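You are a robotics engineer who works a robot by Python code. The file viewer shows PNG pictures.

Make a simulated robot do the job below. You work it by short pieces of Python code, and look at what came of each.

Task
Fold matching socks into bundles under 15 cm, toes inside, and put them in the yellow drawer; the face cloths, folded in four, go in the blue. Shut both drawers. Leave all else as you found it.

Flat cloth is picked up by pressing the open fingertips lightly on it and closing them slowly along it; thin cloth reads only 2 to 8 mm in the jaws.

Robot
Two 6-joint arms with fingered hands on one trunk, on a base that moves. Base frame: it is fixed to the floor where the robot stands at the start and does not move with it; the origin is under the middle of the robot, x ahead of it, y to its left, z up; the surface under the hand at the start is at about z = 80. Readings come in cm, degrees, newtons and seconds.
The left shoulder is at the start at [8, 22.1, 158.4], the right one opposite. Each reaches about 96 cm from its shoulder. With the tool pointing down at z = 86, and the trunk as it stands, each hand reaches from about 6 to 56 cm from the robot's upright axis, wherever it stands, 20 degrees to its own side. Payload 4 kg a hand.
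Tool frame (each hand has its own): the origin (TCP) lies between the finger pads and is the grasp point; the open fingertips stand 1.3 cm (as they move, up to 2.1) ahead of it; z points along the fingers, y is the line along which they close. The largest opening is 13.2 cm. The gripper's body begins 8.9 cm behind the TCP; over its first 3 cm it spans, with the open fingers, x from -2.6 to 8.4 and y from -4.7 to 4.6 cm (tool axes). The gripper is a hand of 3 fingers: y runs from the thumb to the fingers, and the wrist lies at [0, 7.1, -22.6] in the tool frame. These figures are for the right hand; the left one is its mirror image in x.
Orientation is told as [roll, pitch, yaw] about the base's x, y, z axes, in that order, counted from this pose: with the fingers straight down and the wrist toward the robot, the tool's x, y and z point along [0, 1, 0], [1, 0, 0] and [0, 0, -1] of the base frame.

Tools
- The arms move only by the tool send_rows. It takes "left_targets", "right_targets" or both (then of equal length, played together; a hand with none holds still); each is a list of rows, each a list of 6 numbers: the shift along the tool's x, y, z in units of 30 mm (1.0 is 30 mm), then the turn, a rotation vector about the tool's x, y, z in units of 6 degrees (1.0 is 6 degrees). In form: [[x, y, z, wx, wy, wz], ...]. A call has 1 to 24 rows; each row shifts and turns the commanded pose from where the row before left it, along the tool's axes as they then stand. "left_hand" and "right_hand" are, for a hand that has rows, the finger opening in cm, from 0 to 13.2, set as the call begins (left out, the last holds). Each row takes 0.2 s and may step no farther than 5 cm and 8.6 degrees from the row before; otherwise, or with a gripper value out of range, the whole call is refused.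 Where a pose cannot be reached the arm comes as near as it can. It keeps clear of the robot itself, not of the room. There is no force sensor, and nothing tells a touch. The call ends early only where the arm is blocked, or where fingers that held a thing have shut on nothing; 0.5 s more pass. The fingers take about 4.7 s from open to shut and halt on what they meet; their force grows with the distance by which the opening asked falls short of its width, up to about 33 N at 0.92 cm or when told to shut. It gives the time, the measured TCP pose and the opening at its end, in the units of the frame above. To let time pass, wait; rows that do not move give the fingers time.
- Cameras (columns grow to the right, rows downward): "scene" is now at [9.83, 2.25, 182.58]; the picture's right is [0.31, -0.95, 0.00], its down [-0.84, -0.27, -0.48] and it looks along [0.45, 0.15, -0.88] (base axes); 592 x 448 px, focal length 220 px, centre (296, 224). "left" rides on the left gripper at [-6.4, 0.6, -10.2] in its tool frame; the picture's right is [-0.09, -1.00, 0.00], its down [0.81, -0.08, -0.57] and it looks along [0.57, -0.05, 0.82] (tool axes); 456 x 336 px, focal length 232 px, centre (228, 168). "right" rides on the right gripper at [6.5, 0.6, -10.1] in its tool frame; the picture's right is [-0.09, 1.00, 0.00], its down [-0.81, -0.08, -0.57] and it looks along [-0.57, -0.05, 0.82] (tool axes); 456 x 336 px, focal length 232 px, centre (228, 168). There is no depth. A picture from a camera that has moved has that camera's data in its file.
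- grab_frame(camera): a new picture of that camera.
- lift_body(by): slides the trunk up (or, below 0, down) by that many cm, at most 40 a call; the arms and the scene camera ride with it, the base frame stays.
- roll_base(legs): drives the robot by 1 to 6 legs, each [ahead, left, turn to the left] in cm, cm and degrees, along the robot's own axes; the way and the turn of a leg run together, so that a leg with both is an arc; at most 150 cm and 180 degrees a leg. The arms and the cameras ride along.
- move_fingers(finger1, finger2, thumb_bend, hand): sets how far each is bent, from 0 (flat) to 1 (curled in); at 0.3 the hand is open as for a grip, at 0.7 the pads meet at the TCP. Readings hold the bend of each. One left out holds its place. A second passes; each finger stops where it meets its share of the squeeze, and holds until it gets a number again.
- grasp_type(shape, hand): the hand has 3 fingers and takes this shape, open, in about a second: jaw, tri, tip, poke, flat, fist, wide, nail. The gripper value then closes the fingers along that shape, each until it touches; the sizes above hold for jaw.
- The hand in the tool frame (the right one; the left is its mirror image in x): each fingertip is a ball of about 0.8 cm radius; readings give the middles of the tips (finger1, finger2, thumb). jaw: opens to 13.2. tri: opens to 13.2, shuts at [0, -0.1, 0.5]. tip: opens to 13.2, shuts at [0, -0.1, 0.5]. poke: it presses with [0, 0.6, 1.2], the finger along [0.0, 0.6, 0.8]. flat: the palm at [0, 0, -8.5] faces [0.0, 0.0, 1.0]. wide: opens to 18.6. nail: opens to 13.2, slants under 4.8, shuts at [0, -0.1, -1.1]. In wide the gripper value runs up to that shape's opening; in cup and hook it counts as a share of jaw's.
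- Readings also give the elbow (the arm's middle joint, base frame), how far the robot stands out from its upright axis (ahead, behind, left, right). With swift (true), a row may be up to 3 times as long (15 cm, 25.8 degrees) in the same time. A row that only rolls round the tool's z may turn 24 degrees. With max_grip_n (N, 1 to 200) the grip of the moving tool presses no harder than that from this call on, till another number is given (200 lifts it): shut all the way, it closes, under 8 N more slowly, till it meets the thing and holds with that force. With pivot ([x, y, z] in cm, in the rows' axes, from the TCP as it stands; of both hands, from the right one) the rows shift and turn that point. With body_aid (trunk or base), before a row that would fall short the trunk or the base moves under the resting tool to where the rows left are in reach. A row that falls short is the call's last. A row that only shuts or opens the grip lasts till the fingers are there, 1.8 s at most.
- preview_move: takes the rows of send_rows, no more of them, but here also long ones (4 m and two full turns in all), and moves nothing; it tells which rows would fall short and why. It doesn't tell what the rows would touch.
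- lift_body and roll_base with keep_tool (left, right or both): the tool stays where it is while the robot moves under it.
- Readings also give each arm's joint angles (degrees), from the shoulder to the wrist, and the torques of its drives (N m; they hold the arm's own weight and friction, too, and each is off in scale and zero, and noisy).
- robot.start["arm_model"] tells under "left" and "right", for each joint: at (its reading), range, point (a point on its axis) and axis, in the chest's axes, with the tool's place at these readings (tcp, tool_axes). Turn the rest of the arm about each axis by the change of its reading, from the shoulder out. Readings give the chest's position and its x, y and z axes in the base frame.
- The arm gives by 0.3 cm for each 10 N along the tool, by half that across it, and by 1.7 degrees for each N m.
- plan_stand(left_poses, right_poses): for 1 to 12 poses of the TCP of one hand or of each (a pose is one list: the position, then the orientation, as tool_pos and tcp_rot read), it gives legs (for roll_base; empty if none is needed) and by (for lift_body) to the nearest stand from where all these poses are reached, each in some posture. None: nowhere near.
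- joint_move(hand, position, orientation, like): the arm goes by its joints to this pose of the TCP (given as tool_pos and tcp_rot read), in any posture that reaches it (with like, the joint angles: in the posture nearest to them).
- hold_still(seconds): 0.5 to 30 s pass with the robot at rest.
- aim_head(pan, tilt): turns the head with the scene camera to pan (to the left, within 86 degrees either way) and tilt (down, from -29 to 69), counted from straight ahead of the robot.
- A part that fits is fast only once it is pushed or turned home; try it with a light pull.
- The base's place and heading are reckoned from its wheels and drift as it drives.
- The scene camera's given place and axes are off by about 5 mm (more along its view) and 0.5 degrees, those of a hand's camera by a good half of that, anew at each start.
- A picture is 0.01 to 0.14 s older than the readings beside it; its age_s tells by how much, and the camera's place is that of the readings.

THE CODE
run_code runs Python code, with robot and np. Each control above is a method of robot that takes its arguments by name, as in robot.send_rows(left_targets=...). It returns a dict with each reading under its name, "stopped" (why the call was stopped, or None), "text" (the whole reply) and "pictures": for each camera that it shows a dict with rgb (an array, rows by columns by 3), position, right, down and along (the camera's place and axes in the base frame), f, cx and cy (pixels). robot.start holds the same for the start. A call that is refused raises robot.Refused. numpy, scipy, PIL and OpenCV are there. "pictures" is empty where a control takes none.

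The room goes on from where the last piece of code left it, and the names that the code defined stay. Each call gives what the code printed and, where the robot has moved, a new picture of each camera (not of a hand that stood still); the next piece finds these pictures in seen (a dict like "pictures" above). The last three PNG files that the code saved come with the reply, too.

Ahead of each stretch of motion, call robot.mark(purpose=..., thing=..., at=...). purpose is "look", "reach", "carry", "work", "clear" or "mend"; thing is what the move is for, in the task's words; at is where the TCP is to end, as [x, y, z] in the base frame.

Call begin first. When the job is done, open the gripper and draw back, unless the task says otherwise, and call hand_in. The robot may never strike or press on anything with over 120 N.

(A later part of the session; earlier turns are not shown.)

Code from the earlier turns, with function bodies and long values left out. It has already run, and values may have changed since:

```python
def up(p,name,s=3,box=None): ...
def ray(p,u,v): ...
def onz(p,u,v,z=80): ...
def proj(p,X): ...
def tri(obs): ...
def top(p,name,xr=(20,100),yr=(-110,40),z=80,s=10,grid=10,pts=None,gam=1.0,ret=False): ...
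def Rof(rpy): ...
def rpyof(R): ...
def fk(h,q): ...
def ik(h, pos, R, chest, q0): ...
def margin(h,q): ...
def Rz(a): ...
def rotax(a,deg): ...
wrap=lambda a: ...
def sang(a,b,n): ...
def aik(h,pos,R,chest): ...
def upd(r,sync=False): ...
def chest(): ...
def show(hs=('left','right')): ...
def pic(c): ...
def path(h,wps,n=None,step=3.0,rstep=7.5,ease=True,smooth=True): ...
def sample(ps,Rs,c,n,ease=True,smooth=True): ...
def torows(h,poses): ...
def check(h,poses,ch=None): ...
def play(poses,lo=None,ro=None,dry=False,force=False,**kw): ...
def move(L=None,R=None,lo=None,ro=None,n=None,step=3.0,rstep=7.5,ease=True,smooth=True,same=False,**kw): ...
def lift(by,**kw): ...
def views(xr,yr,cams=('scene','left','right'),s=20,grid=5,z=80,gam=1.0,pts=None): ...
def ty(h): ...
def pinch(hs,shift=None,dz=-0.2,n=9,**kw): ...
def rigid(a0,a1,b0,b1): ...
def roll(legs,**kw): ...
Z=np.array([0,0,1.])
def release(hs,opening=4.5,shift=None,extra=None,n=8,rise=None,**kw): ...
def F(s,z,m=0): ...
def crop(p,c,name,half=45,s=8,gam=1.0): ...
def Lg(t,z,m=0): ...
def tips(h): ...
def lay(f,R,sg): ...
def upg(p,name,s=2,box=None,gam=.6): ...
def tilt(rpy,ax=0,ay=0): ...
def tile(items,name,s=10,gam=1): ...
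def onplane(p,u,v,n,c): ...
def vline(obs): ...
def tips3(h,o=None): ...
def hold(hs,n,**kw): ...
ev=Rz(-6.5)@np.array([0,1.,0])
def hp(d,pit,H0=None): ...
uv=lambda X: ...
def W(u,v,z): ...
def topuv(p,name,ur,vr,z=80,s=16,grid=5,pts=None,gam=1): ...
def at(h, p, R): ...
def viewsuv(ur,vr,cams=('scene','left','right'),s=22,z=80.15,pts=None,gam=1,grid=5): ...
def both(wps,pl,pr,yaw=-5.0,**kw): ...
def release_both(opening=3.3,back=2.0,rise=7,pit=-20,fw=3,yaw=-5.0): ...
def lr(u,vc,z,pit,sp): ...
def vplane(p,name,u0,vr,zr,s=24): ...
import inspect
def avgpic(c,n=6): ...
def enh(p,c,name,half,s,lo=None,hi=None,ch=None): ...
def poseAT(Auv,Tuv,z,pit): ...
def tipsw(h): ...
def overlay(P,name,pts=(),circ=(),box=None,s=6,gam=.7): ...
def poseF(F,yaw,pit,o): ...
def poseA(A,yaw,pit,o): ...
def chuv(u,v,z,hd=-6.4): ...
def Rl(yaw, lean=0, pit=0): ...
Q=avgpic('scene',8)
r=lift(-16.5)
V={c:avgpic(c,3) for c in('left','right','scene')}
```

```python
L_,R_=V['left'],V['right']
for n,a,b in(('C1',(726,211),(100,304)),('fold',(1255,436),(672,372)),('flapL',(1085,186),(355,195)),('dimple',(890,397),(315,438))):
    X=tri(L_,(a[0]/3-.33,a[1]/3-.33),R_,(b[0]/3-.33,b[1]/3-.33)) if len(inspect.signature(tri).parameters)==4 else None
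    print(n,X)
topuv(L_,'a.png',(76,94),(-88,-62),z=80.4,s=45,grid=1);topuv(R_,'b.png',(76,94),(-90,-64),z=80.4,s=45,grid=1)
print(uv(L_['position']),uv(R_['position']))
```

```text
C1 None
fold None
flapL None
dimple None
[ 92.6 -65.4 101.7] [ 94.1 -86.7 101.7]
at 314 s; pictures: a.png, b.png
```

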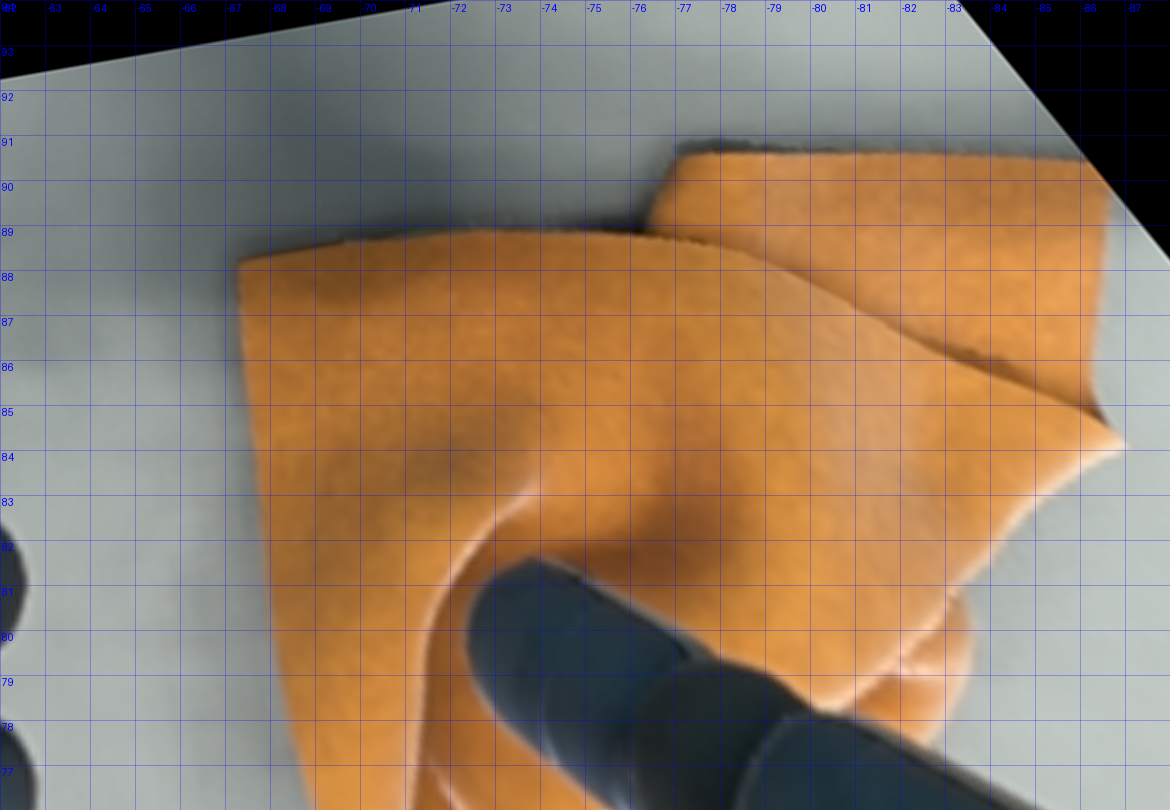

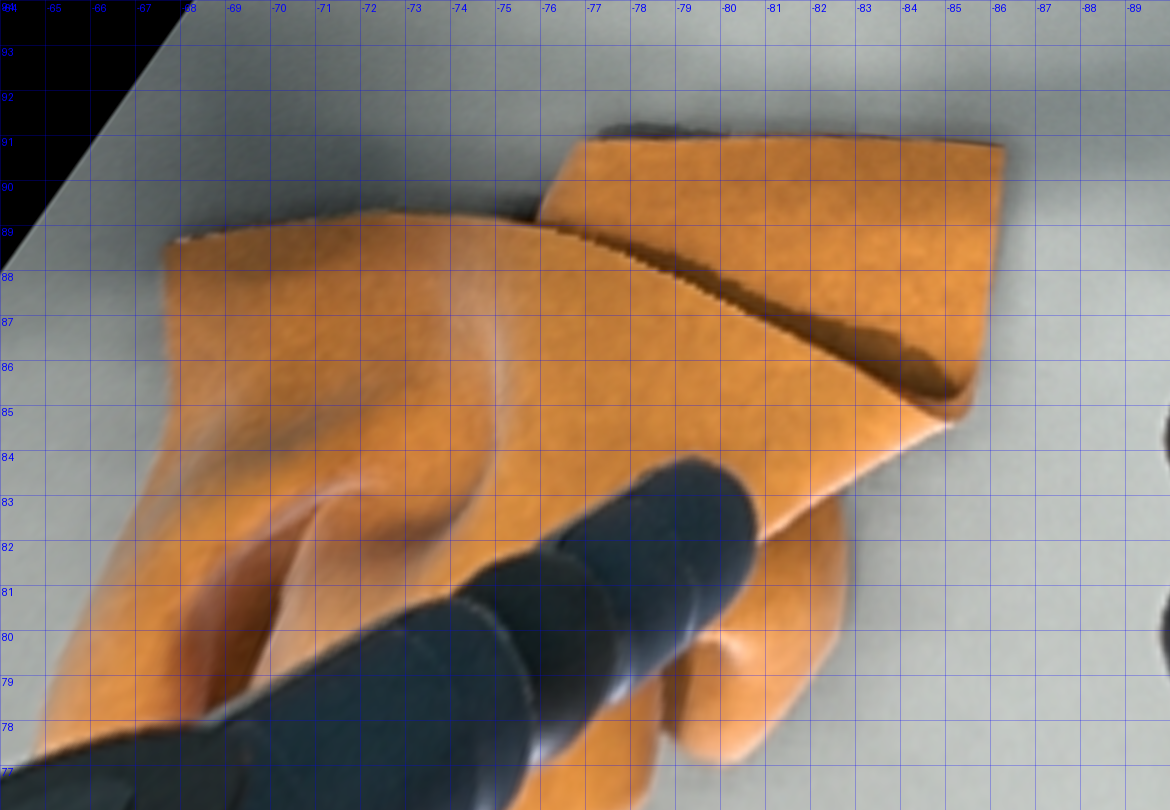

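```python
pL=W(86.15,-70.0,81.4);pR=W(89.3,-82.95,81.35)
RL=Rof([0,0,125]);RR_=Rof([0,0,-99])
wl=[(pL+Z*6+ev*1.0,Rof([0,0,112])),(pL+Z*2.6,RL)];wr=[(pR+Z*6-ev*.8,RR_),(pR+Z*2.6,RR_)]
Wp={'left':path('left',wl+[(pL,RL)],step=2.4),'right':path('right',wr+[(pR,RR_)],step=2.4)}
ps={h:sample(*Wp[h],8) for h in Wp}
for h in ps: check(h,ps[h])
pv=robot.preview_move(left_targets=torows('left',ps['left']),right_targets=torows('right',ps['right']));print(pv['text'][:600])
robot.mark(purpose='reach',thing='orange face cloth: two far corners',at=list(pL))
r=move(L=wl,R=wr,same=True,step=2.4,rstep=7);print(r.get('stopped'));show()
for h,n in(('left','a.png'),('right','b.png')):
    T=tipsw(h);print([uv(t).round(2) for t in T]);P=avgpic(h,2)
    overlay(P,n,pts=[t*[1,1,0]+Z*80.4 for t in T],circ=T,box=(60,20,400,270),s=4,gam=.8)
```

```text
left: n=8 slack 7.6 margin 24 jump 6 elbowz 108 q6 [-91,-58] q7 [109,137] end [-12.  24.   0.  65.  27. -58. 135.]
  right: n=8 slack 1.8 margin 23 jump 4 elbowz 112 q6 [-92,-74] q7 [90,101] end [ -8.  40.   0.  38.  41. -74.  90.]
every row is in reach
left fingertips at the last pose, as now bent (base frame): [[76.8, -76.1, 80.9], [74.8, -77.4, 80.8], [79.5, -82.1, 81.0]]
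right fingertips at the last pose, as now bent (base frame): [[80.0, -95.9, 80.8], [77.6, -95.5, 80.7], [79.8, -89.4, 80.9]]
  left: n=7 slack 9.1 margin 24 jump 5 elbowz 108 q6 [-91,-63] q7 [109,137] end [-12.  23.   0.  70.  26. -63. 137.]
  right: n=7 slack 3.2 margin 22 jump 4 elbowz 112 q6 [-93,-79] q7 [94,101] end [ -8.  38.   0.  46.  40. -79.  94.]
None
left [77.61, -79.31, 83.96] [-0.2, 0.2, 124.7] cmd [ 77.67 -79.3   84.  ] open 4.65 q [-11.8, 22.8, 0.0, 71.6, 25.9, -62.7, 137.2] tq [1.86, 20.26, 1.55, 7.81, 0.33, 0.48, -0.15] tips [[-1.17, 3.11, 0.45], [1.31, 3.22, 0.61], [0.06, -3.29, 0.41]]
right [79.32, -92.54, 83.89] [0.2, 0.1, -98.9] cmd [ 79.34 -92.53  83.95] open 4.65 q [-7.8, 37.0, 0.0, 48.2, 40.1, -79.2, 94.7] tq [0.46, 20.94, 0.1, 8.14, 0.4, 0.05, -0.16] tips [[1.22, 3.16, 0.57], [-1.14, 3.12, 0.66], [0.04, -3.31, 0.33]]
t 316.0 base [12.6, -78.09, -6.3] chest [13.41, -78.35, 141.01]
[array([ 84.9, -66.9,  83.5]), array([ 83. , -68.5,  83.3]), array([ 88.2, -72.5,  83.6])]
[array([ 90.4, -86.2,  83.3]), array([ 88. , -86. ,  83.2]), array([ 89.5, -79.7,  83.6])]
at 316 s; pictures: scene, right, left, a.png, b.png
```

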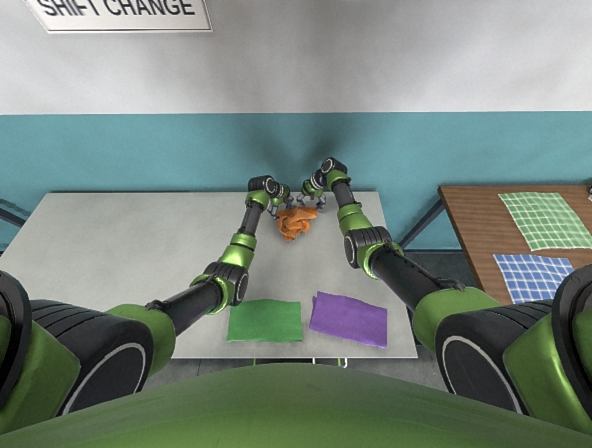

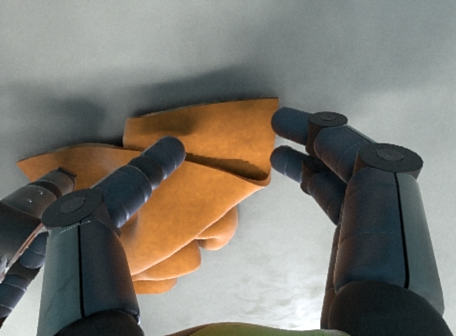

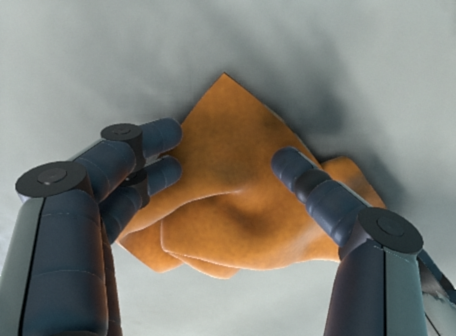

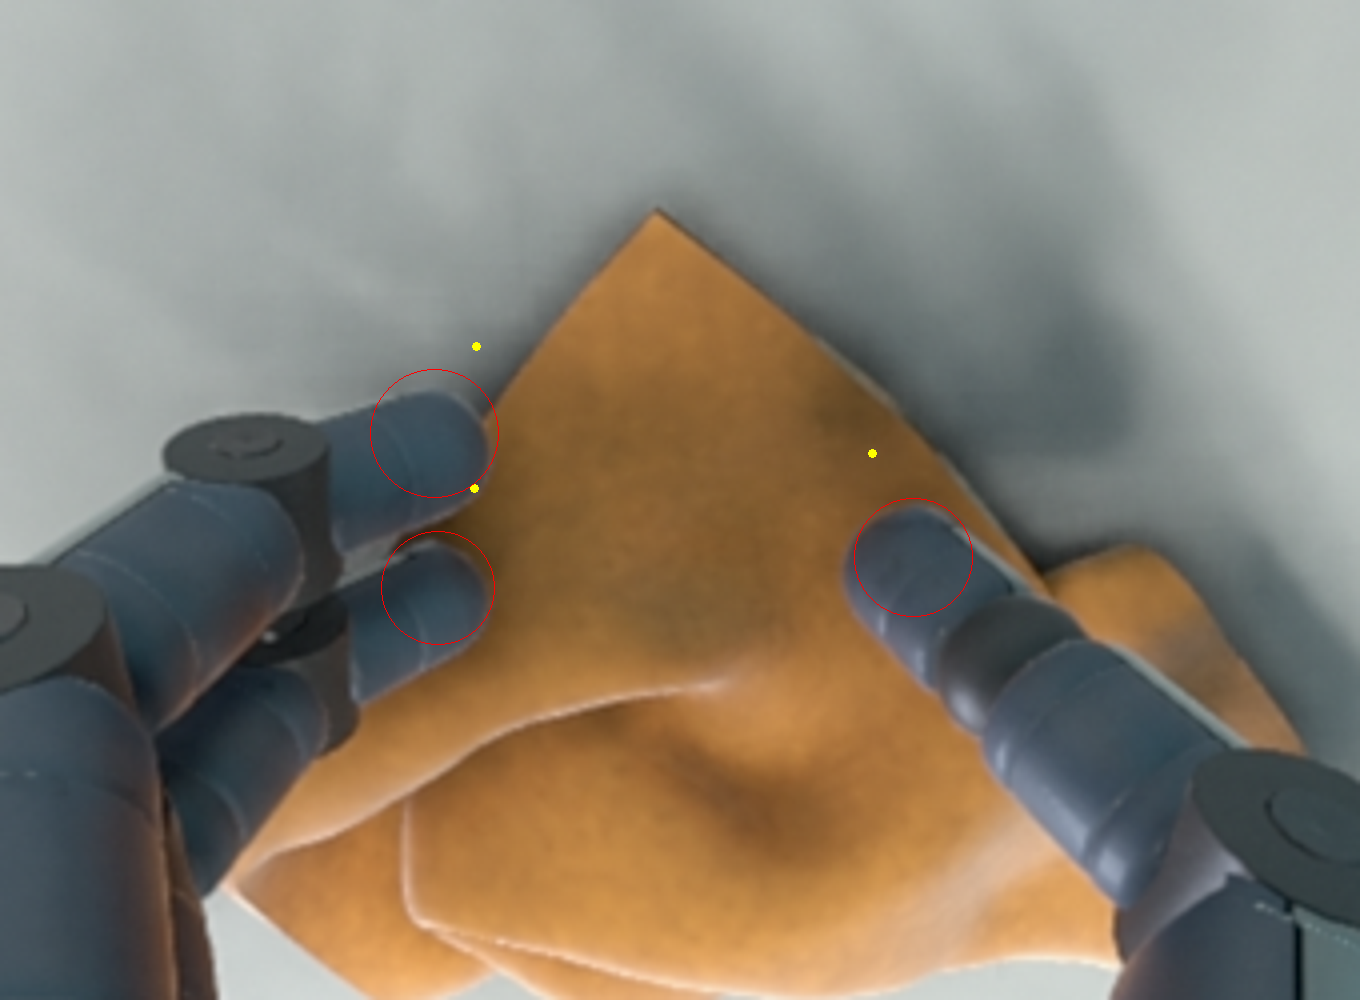

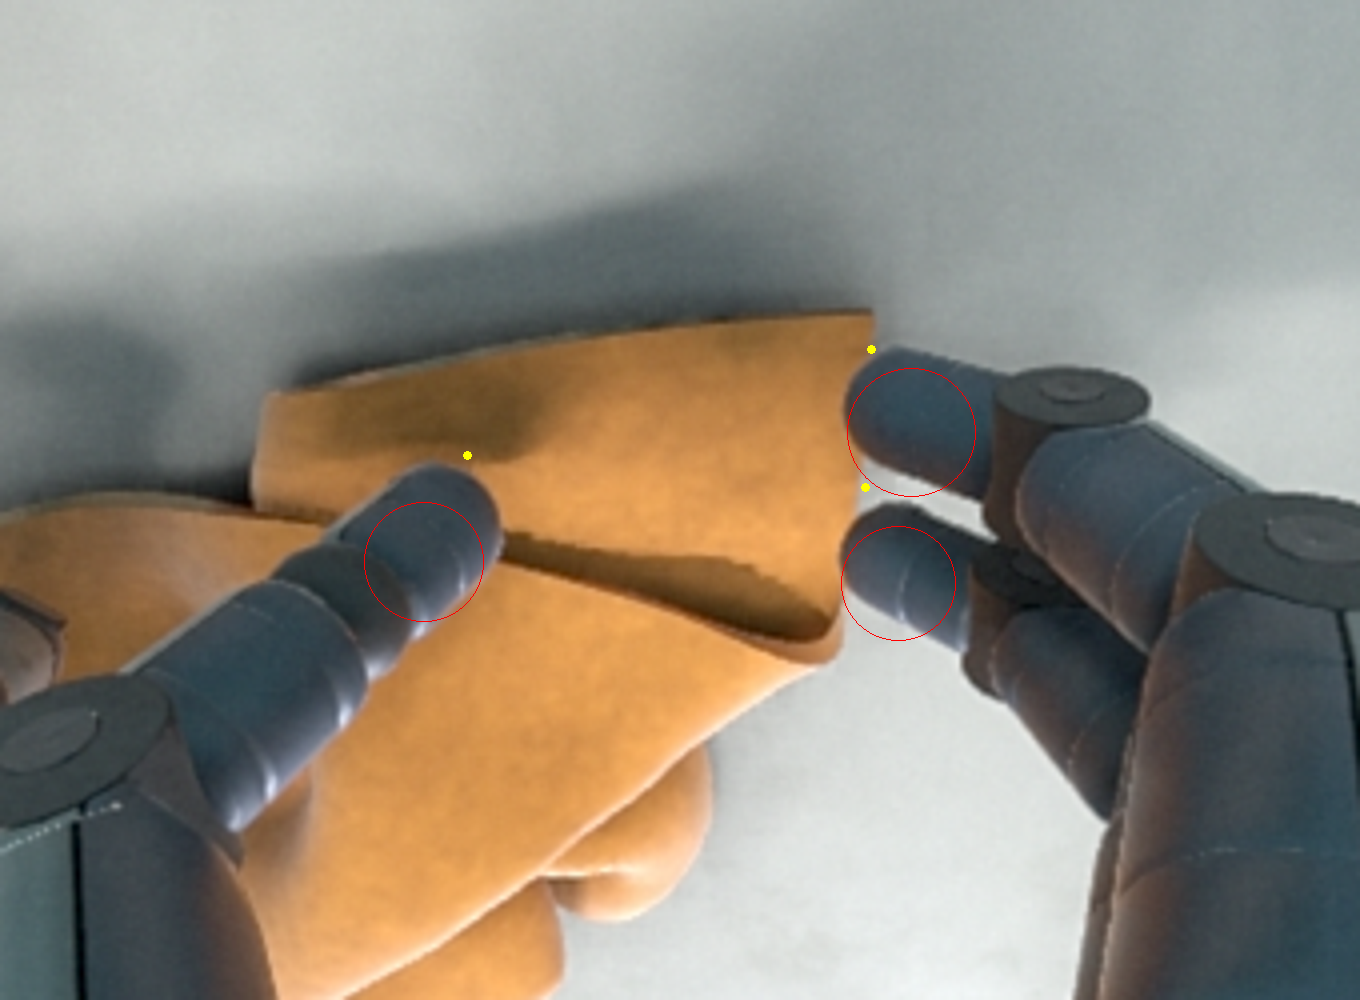

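```python
pR=W(89.1,-82.6,81.42);pL=W(86.15,-70.0,81.5)
r=move(L=[(pL,RL)],R=[(pR,RR_)],n=3);print(r.get('stopped'))
robot.mark(purpose='work',thing='orange face cloth: pinch two corners',at=list(pL))
r=pinch(['left','right'],dz=-0.12,n=10);print(r.get('stopped'));show()
for h,n in(('left','a.png'),('right','b.png')):
    overlay(avgpic(h,2),n,box=(60,20,400,270),s=4,gam=.8)
```

```text
left: n=3 slack 7.6 margin 36 jump 2 elbowz 108 q6 [-61,-59] q7 [135,136] end [-11.  24.   0.  65.  27. -59. 135.]
  right: n=3 slack 1.9 margin 37 jump 3 elbowz 114 q6 [-77,-74] q7 [91,93] end [ -8.  40.   0.  39.  41. -74.  91.]
None
  left: n=10 slack 7.4 margin 37 jump 0 elbowz 108 q6 [-58,-58] q7 [135,135] end [-11.  24.   0.  65.  27. -58. 135.]
  right: n=10 slack 1.7 margin 35 jump 0 elbowz 115 q6 [-74,-73] q7 [90,90] end [ -8.  40.   0.  37.  41. -73.  90.]
None
left [77.69, -79.33, 81.55] [-0.3, 0.3, 124.7] cmd [ 77.67 -79.3   81.38] open 0.0 q [-11.7, 23.3, 0.0, 66.6, 27.1, -58.7, 134.8] tq [1.32, 17.79, 1.56, 6.21, 0.19, 0.28, -0.07] tips [[-1.16, 0.46, 0.53], [1.27, 0.45, 0.51], [0.0, -0.81, 0.28]]
right [79.25, -92.22, 81.61] [0.4, 0.2, -98.9] cmd [ 79.18 -92.16  81.3 ] open 0.45 q [-8.1, 38.4, 0.0, 41.6, 40.9, -75.1, 91.4] tq [0.53, 17.9, 0.39, 5.87, -0.13, -0.06, -0.1] tips [[1.18, 0.18, 0.51], [-1.24, 0.02, 0.42], [-0.04, -1.46, 0.31]]
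t 322.0 base [12.6, -78.09, -6.3] chest [13.3, -78.32, 141.02]
at 322 s; pictures: scene, right, left, a.png, b.png
```

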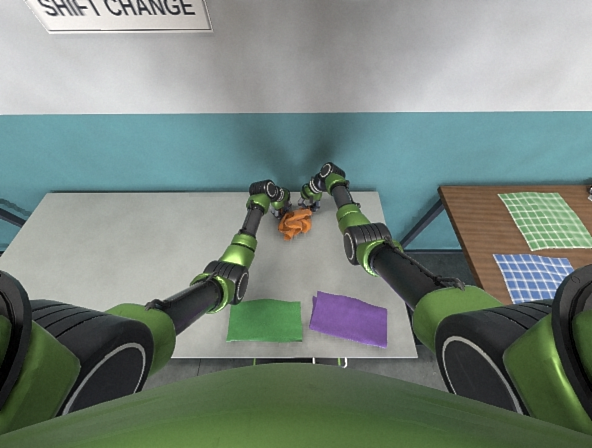

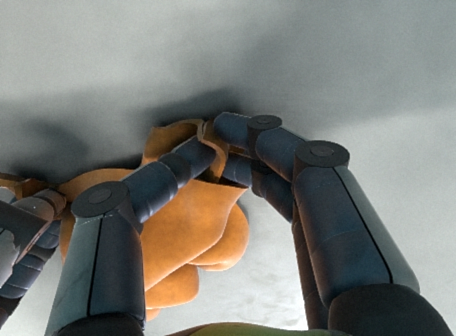

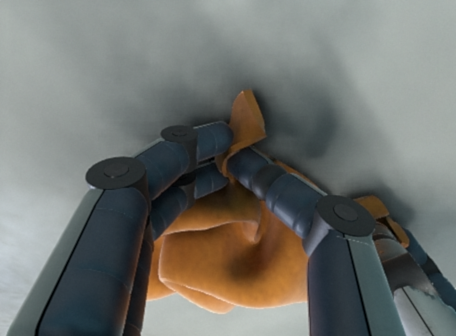

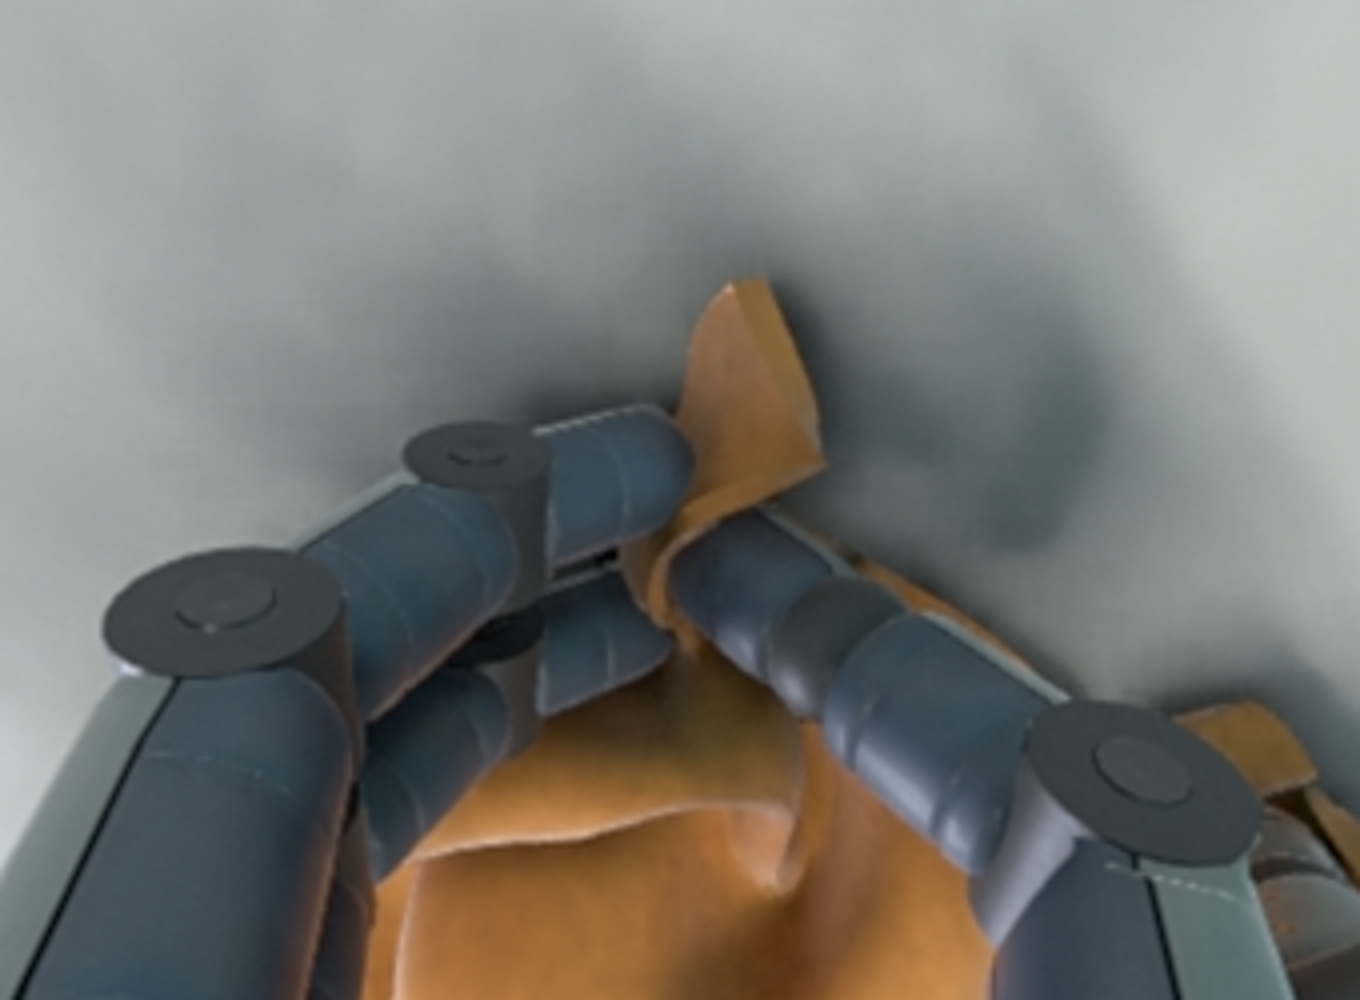

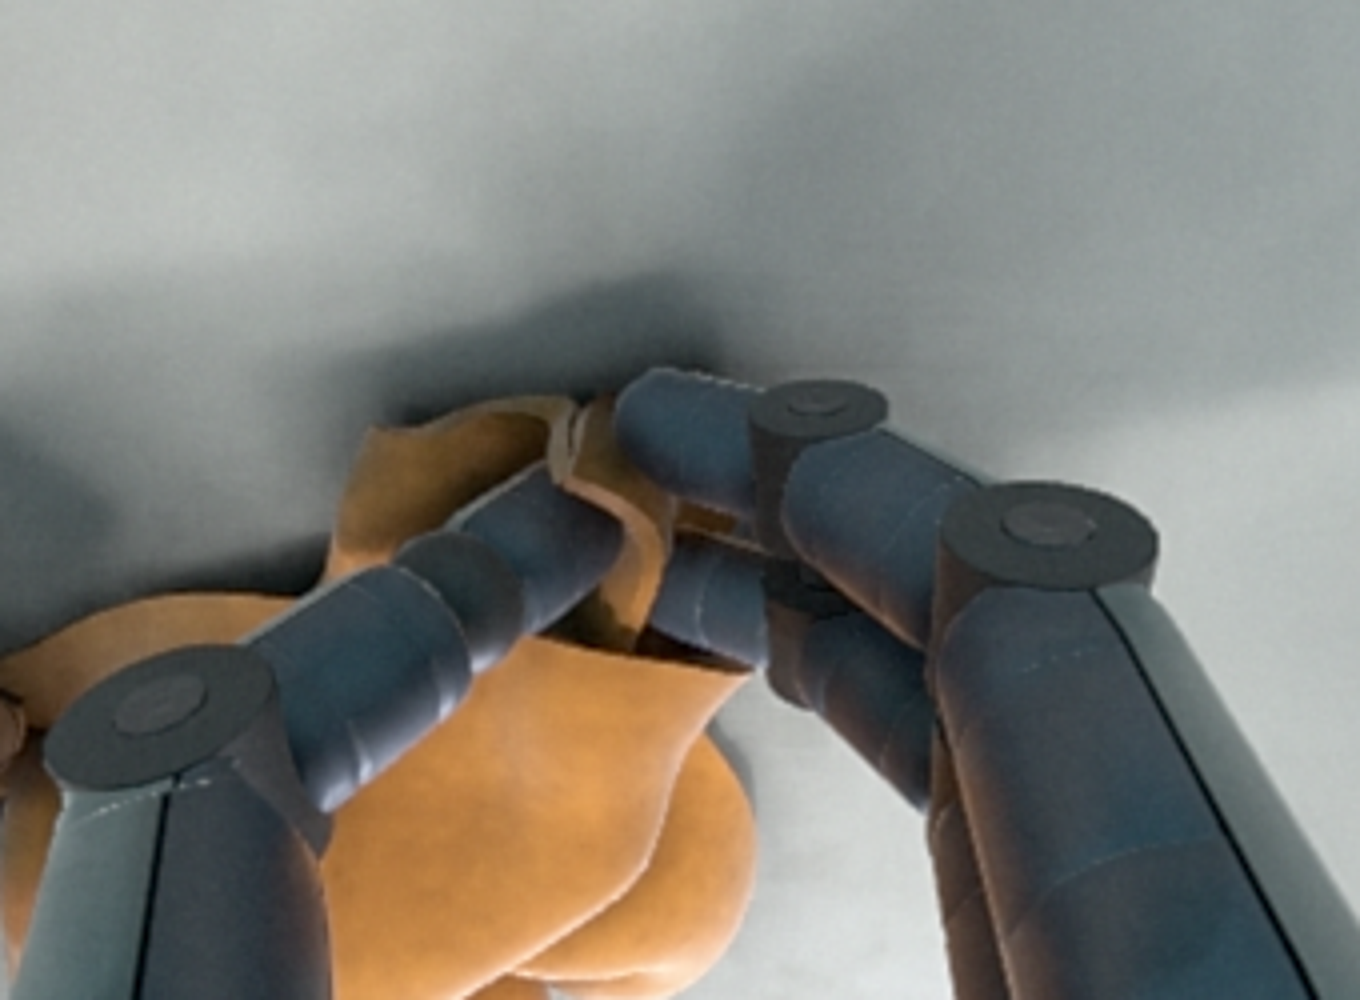

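```python
wl=[(W(85.6,-69.6,85),Rl(125,2)),(W(83.5,-68.2,96),Rl(122,16)),(W(81,-67.3,107.5),Rl(120,30))]
wr=[(W(88.4,-83.1,85),Rl(-103,3)),(W(85,-84.6,96),Rl(-130,17)),(W(81,-85.5,107.5),Rl(-155,32))]
robot.mark(purpose='work',thing='orange face cloth: lift and spread',at=list(wl[-1][0]))
r=move(L=wl,R=wr,same=True,step=2.0,rstep=5.5);print(r.get('stopped'));show()
V={c:avgpic(c,2) for c in('left','right','scene')}
for c in('left','right'): overlay(V[c],f'f_{c}.png',s=3,gam=.85)
enh(V['scene'],W(81,-76,97),'a.png',60,8,lo=0,hi=220)
```

```text
left: n=15 slack 8.4 margin 23 jump 5 elbowz 105 q6 [-74,-60] q7 [134,137] end [-11.   9.   0. 124.  22. -74. 134.]
  right: n=15 slack 3.0 margin 14 jump 10 elbowz 104 q6 [-78,-62] q7 [94,158] end [-15.   5.   0. 126.   6. -62. 158.]
None
left [72.74, -76.01, 107.41] [-24.9, 17.5, 116.0] cmd [ 72.86 -76.04 107.5 ] open 0.0 q [-11.7, 8.2, 0.0, 124.6, 22.4, -74.3, 134.4] tq [1.89, 13.64, 1.49, 7.28, 0.24, 0.82, -0.31] tips [[-1.16, 0.46, 0.53], [1.19, 0.52, 0.51], [0.0, -0.81, 0.28]]
right [70.72, -94.11, 107.5] [18.2, 26.7, -150.6] cmd [ 70.8  -94.12 107.5 ] open 0.42 q [-15.1, 4.6, 0.0, 126.5, 6.0, -62.4, 157.6] tq [0.12, 10.32, 0.5, 7.8, -0.24, 1.06, -0.18] tips [[1.15, 0.06, 0.45], [-1.24, 0.02, 0.42], [0.03, -1.39, 0.26]]
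t 325.7 base [12.6, -78.09, -6.3] chest [13.25, -78.33, 141.01]
at 328 s; pictures: scene, right, left, f_left.png, f_right.png, a.png
```

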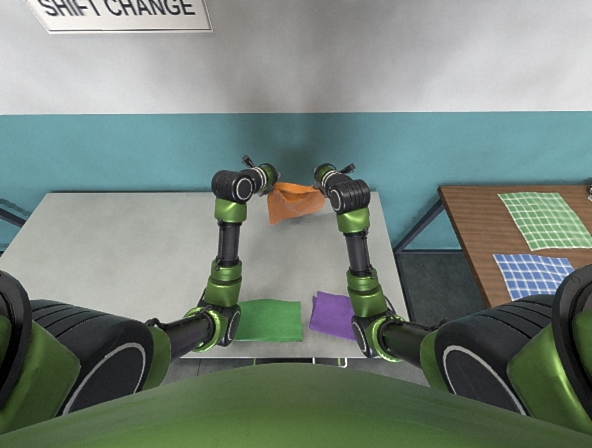

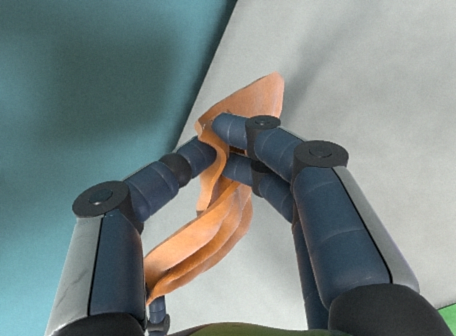

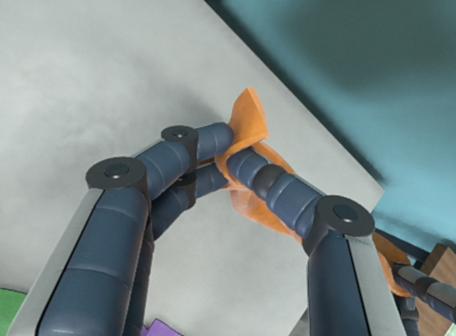

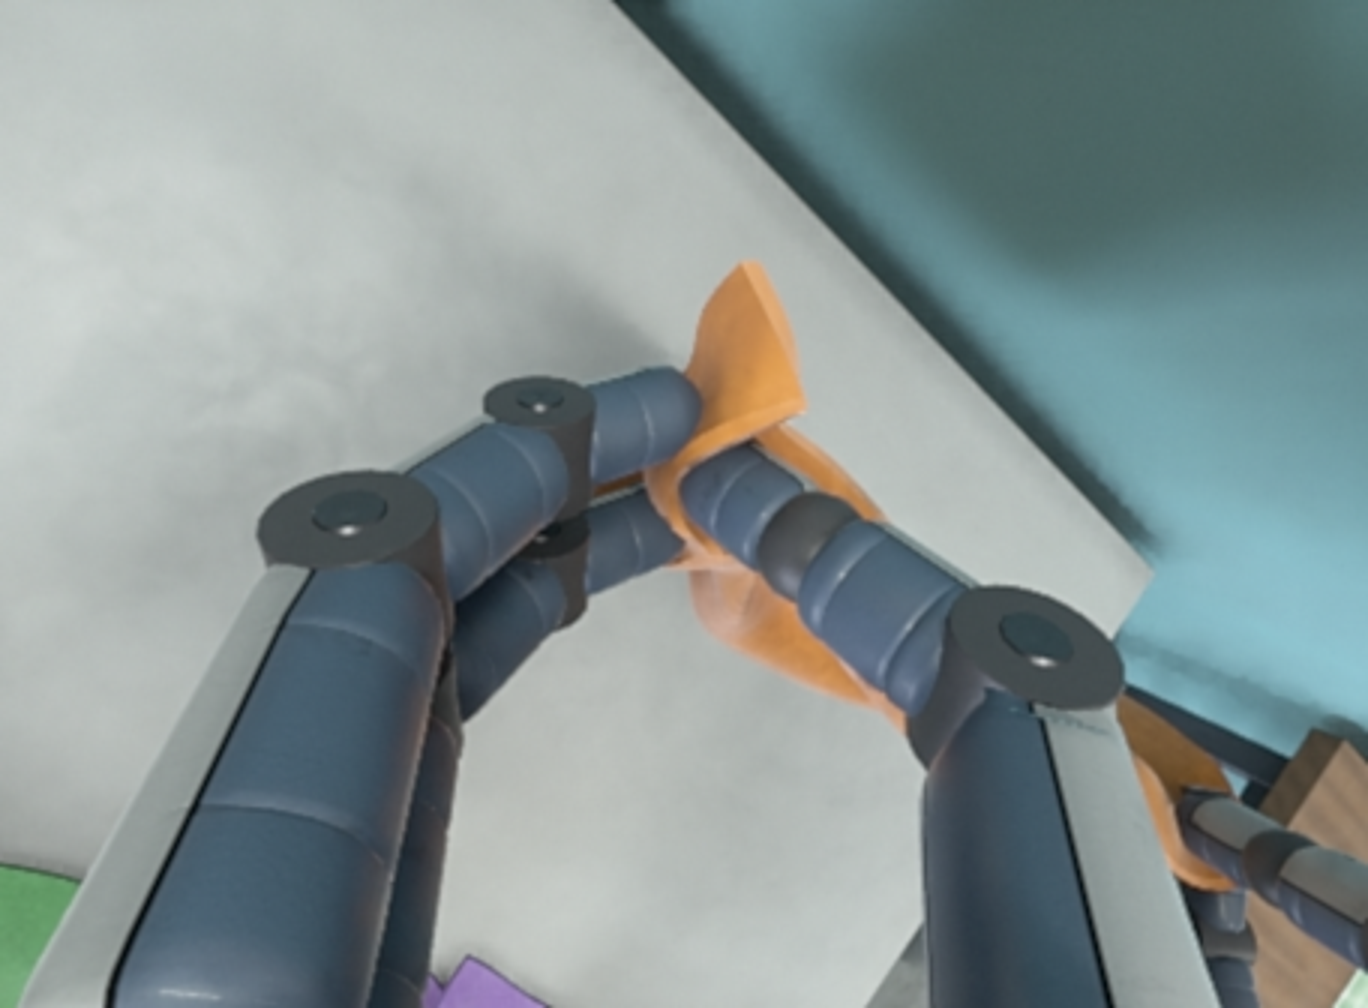

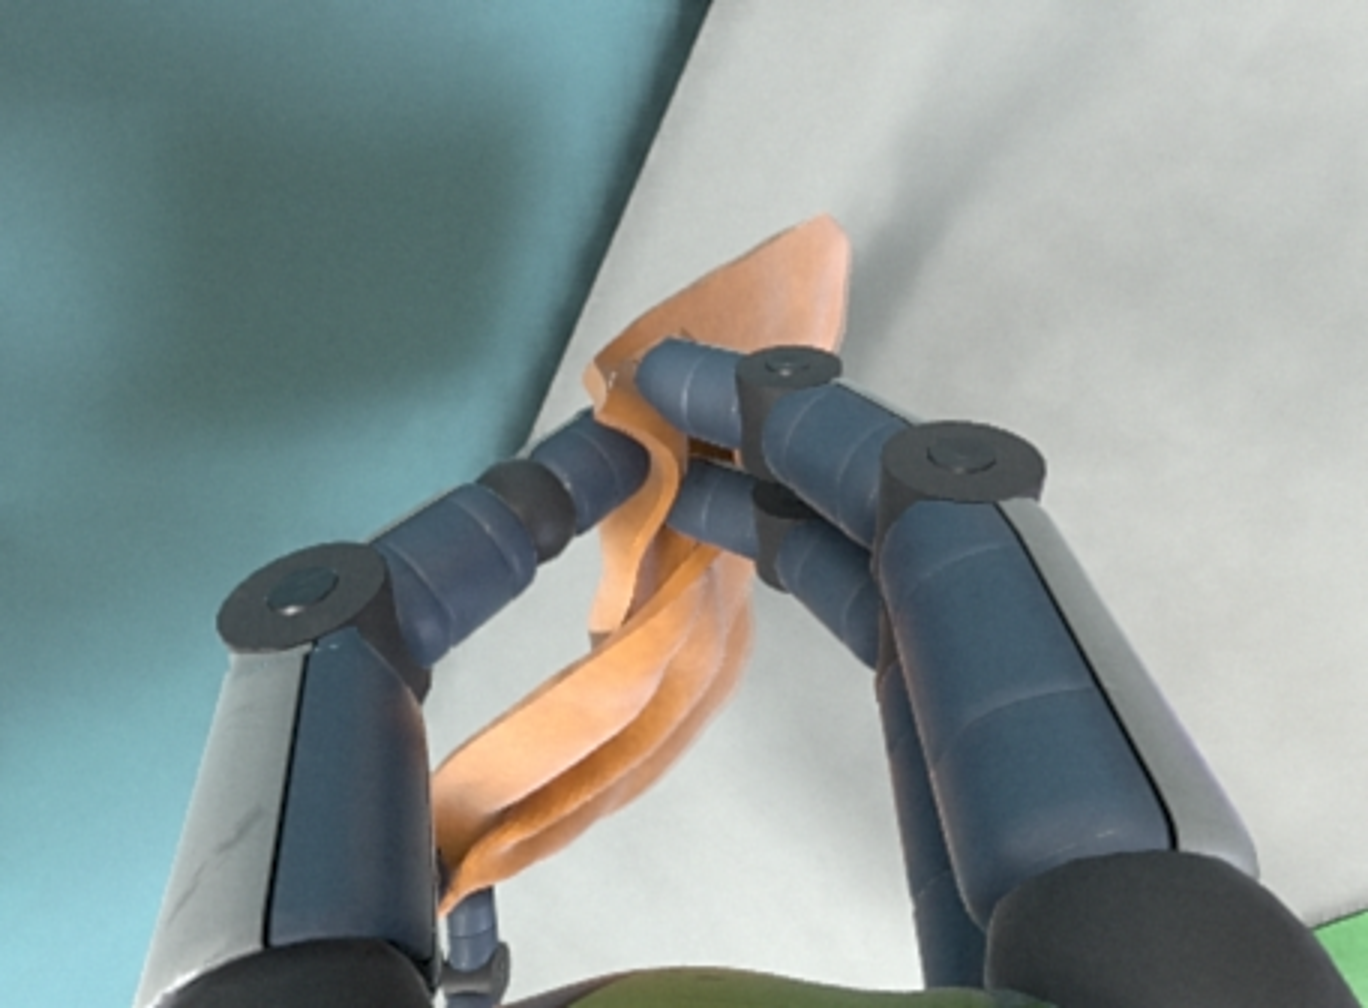

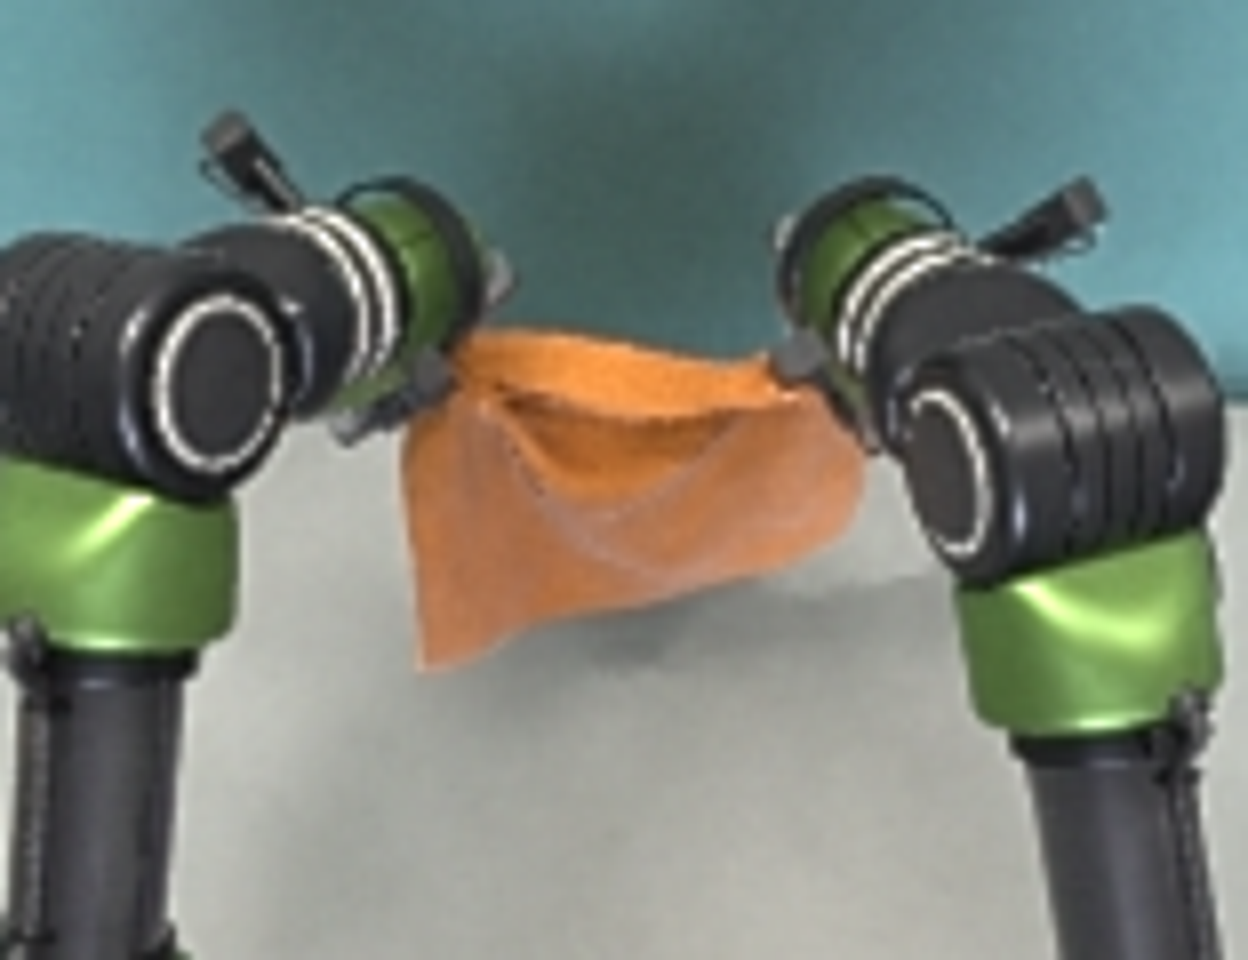

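```python
r=move(L=[(W(81,-66.0,107.5),Rl(120,28))],R=[(W(81,-86.8,107.5),Rl(-160,30))],n=3);print(r.get('stopped'));show()
V={c:avgpic(c,2) for c in('left','right','scene')}
for c in('left','right'): overlay(V[c],f'f_{c}.png',s=3,gam=.85)
enh(V['scene'],W(81,-76,97),'a.png',60,8,lo=0,hi=220)
```

```text
left: n=3 slack 31.4 margin 23 jump 1 elbowz 105 q6 [-77,-75] q7 [134,134] end [ -9.  10.   0. 123.  24. -77. 134.]
  right: n=3 slack 32.5 margin 9 jump 2 elbowz 104 q6 [-64,-63] q7 [159,163] end [-14.   5.   0. 126.   4. -64. 163.]
None
left [72.88, -74.82, 107.48] [-23.2, 16.6, 116.4] cmd [ 73.01 -74.75 107.5 ] open 0.0 q [-9.6, 9.2, 0.0, 124.4, 24.3, -77.2, 134.3] tq [4.5, 14.45, 1.39, 6.79, -0.55, 0.67, -0.44] tips [[-1.16, 0.46, 0.53], [1.19, 0.52, 0.51], [0.0, -0.81, 0.28]]
right [70.58, -95.33, 107.5] [14.6, 26.7, -156.5] cmd [ 70.65 -95.41 107.5 ] open 0.42 q [-13.8, 4.9, 0.0, 126.8, 4.1, -63.6, 162.7] tq [2.19, 11.15, 0.25, 8.28, -0.99, 0.76, -0.4] tips [[1.15, 0.06, 0.45], [-1.24, 0.02, 0.42], [0.03, -1.39, 0.26]]
t 329.3 base [12.6, -78.09, -6.3] chest [13.27, -78.32, 141.01]
at 330 s; pictures: scene, right, left, f_left.png, f_right.png, a.png
```

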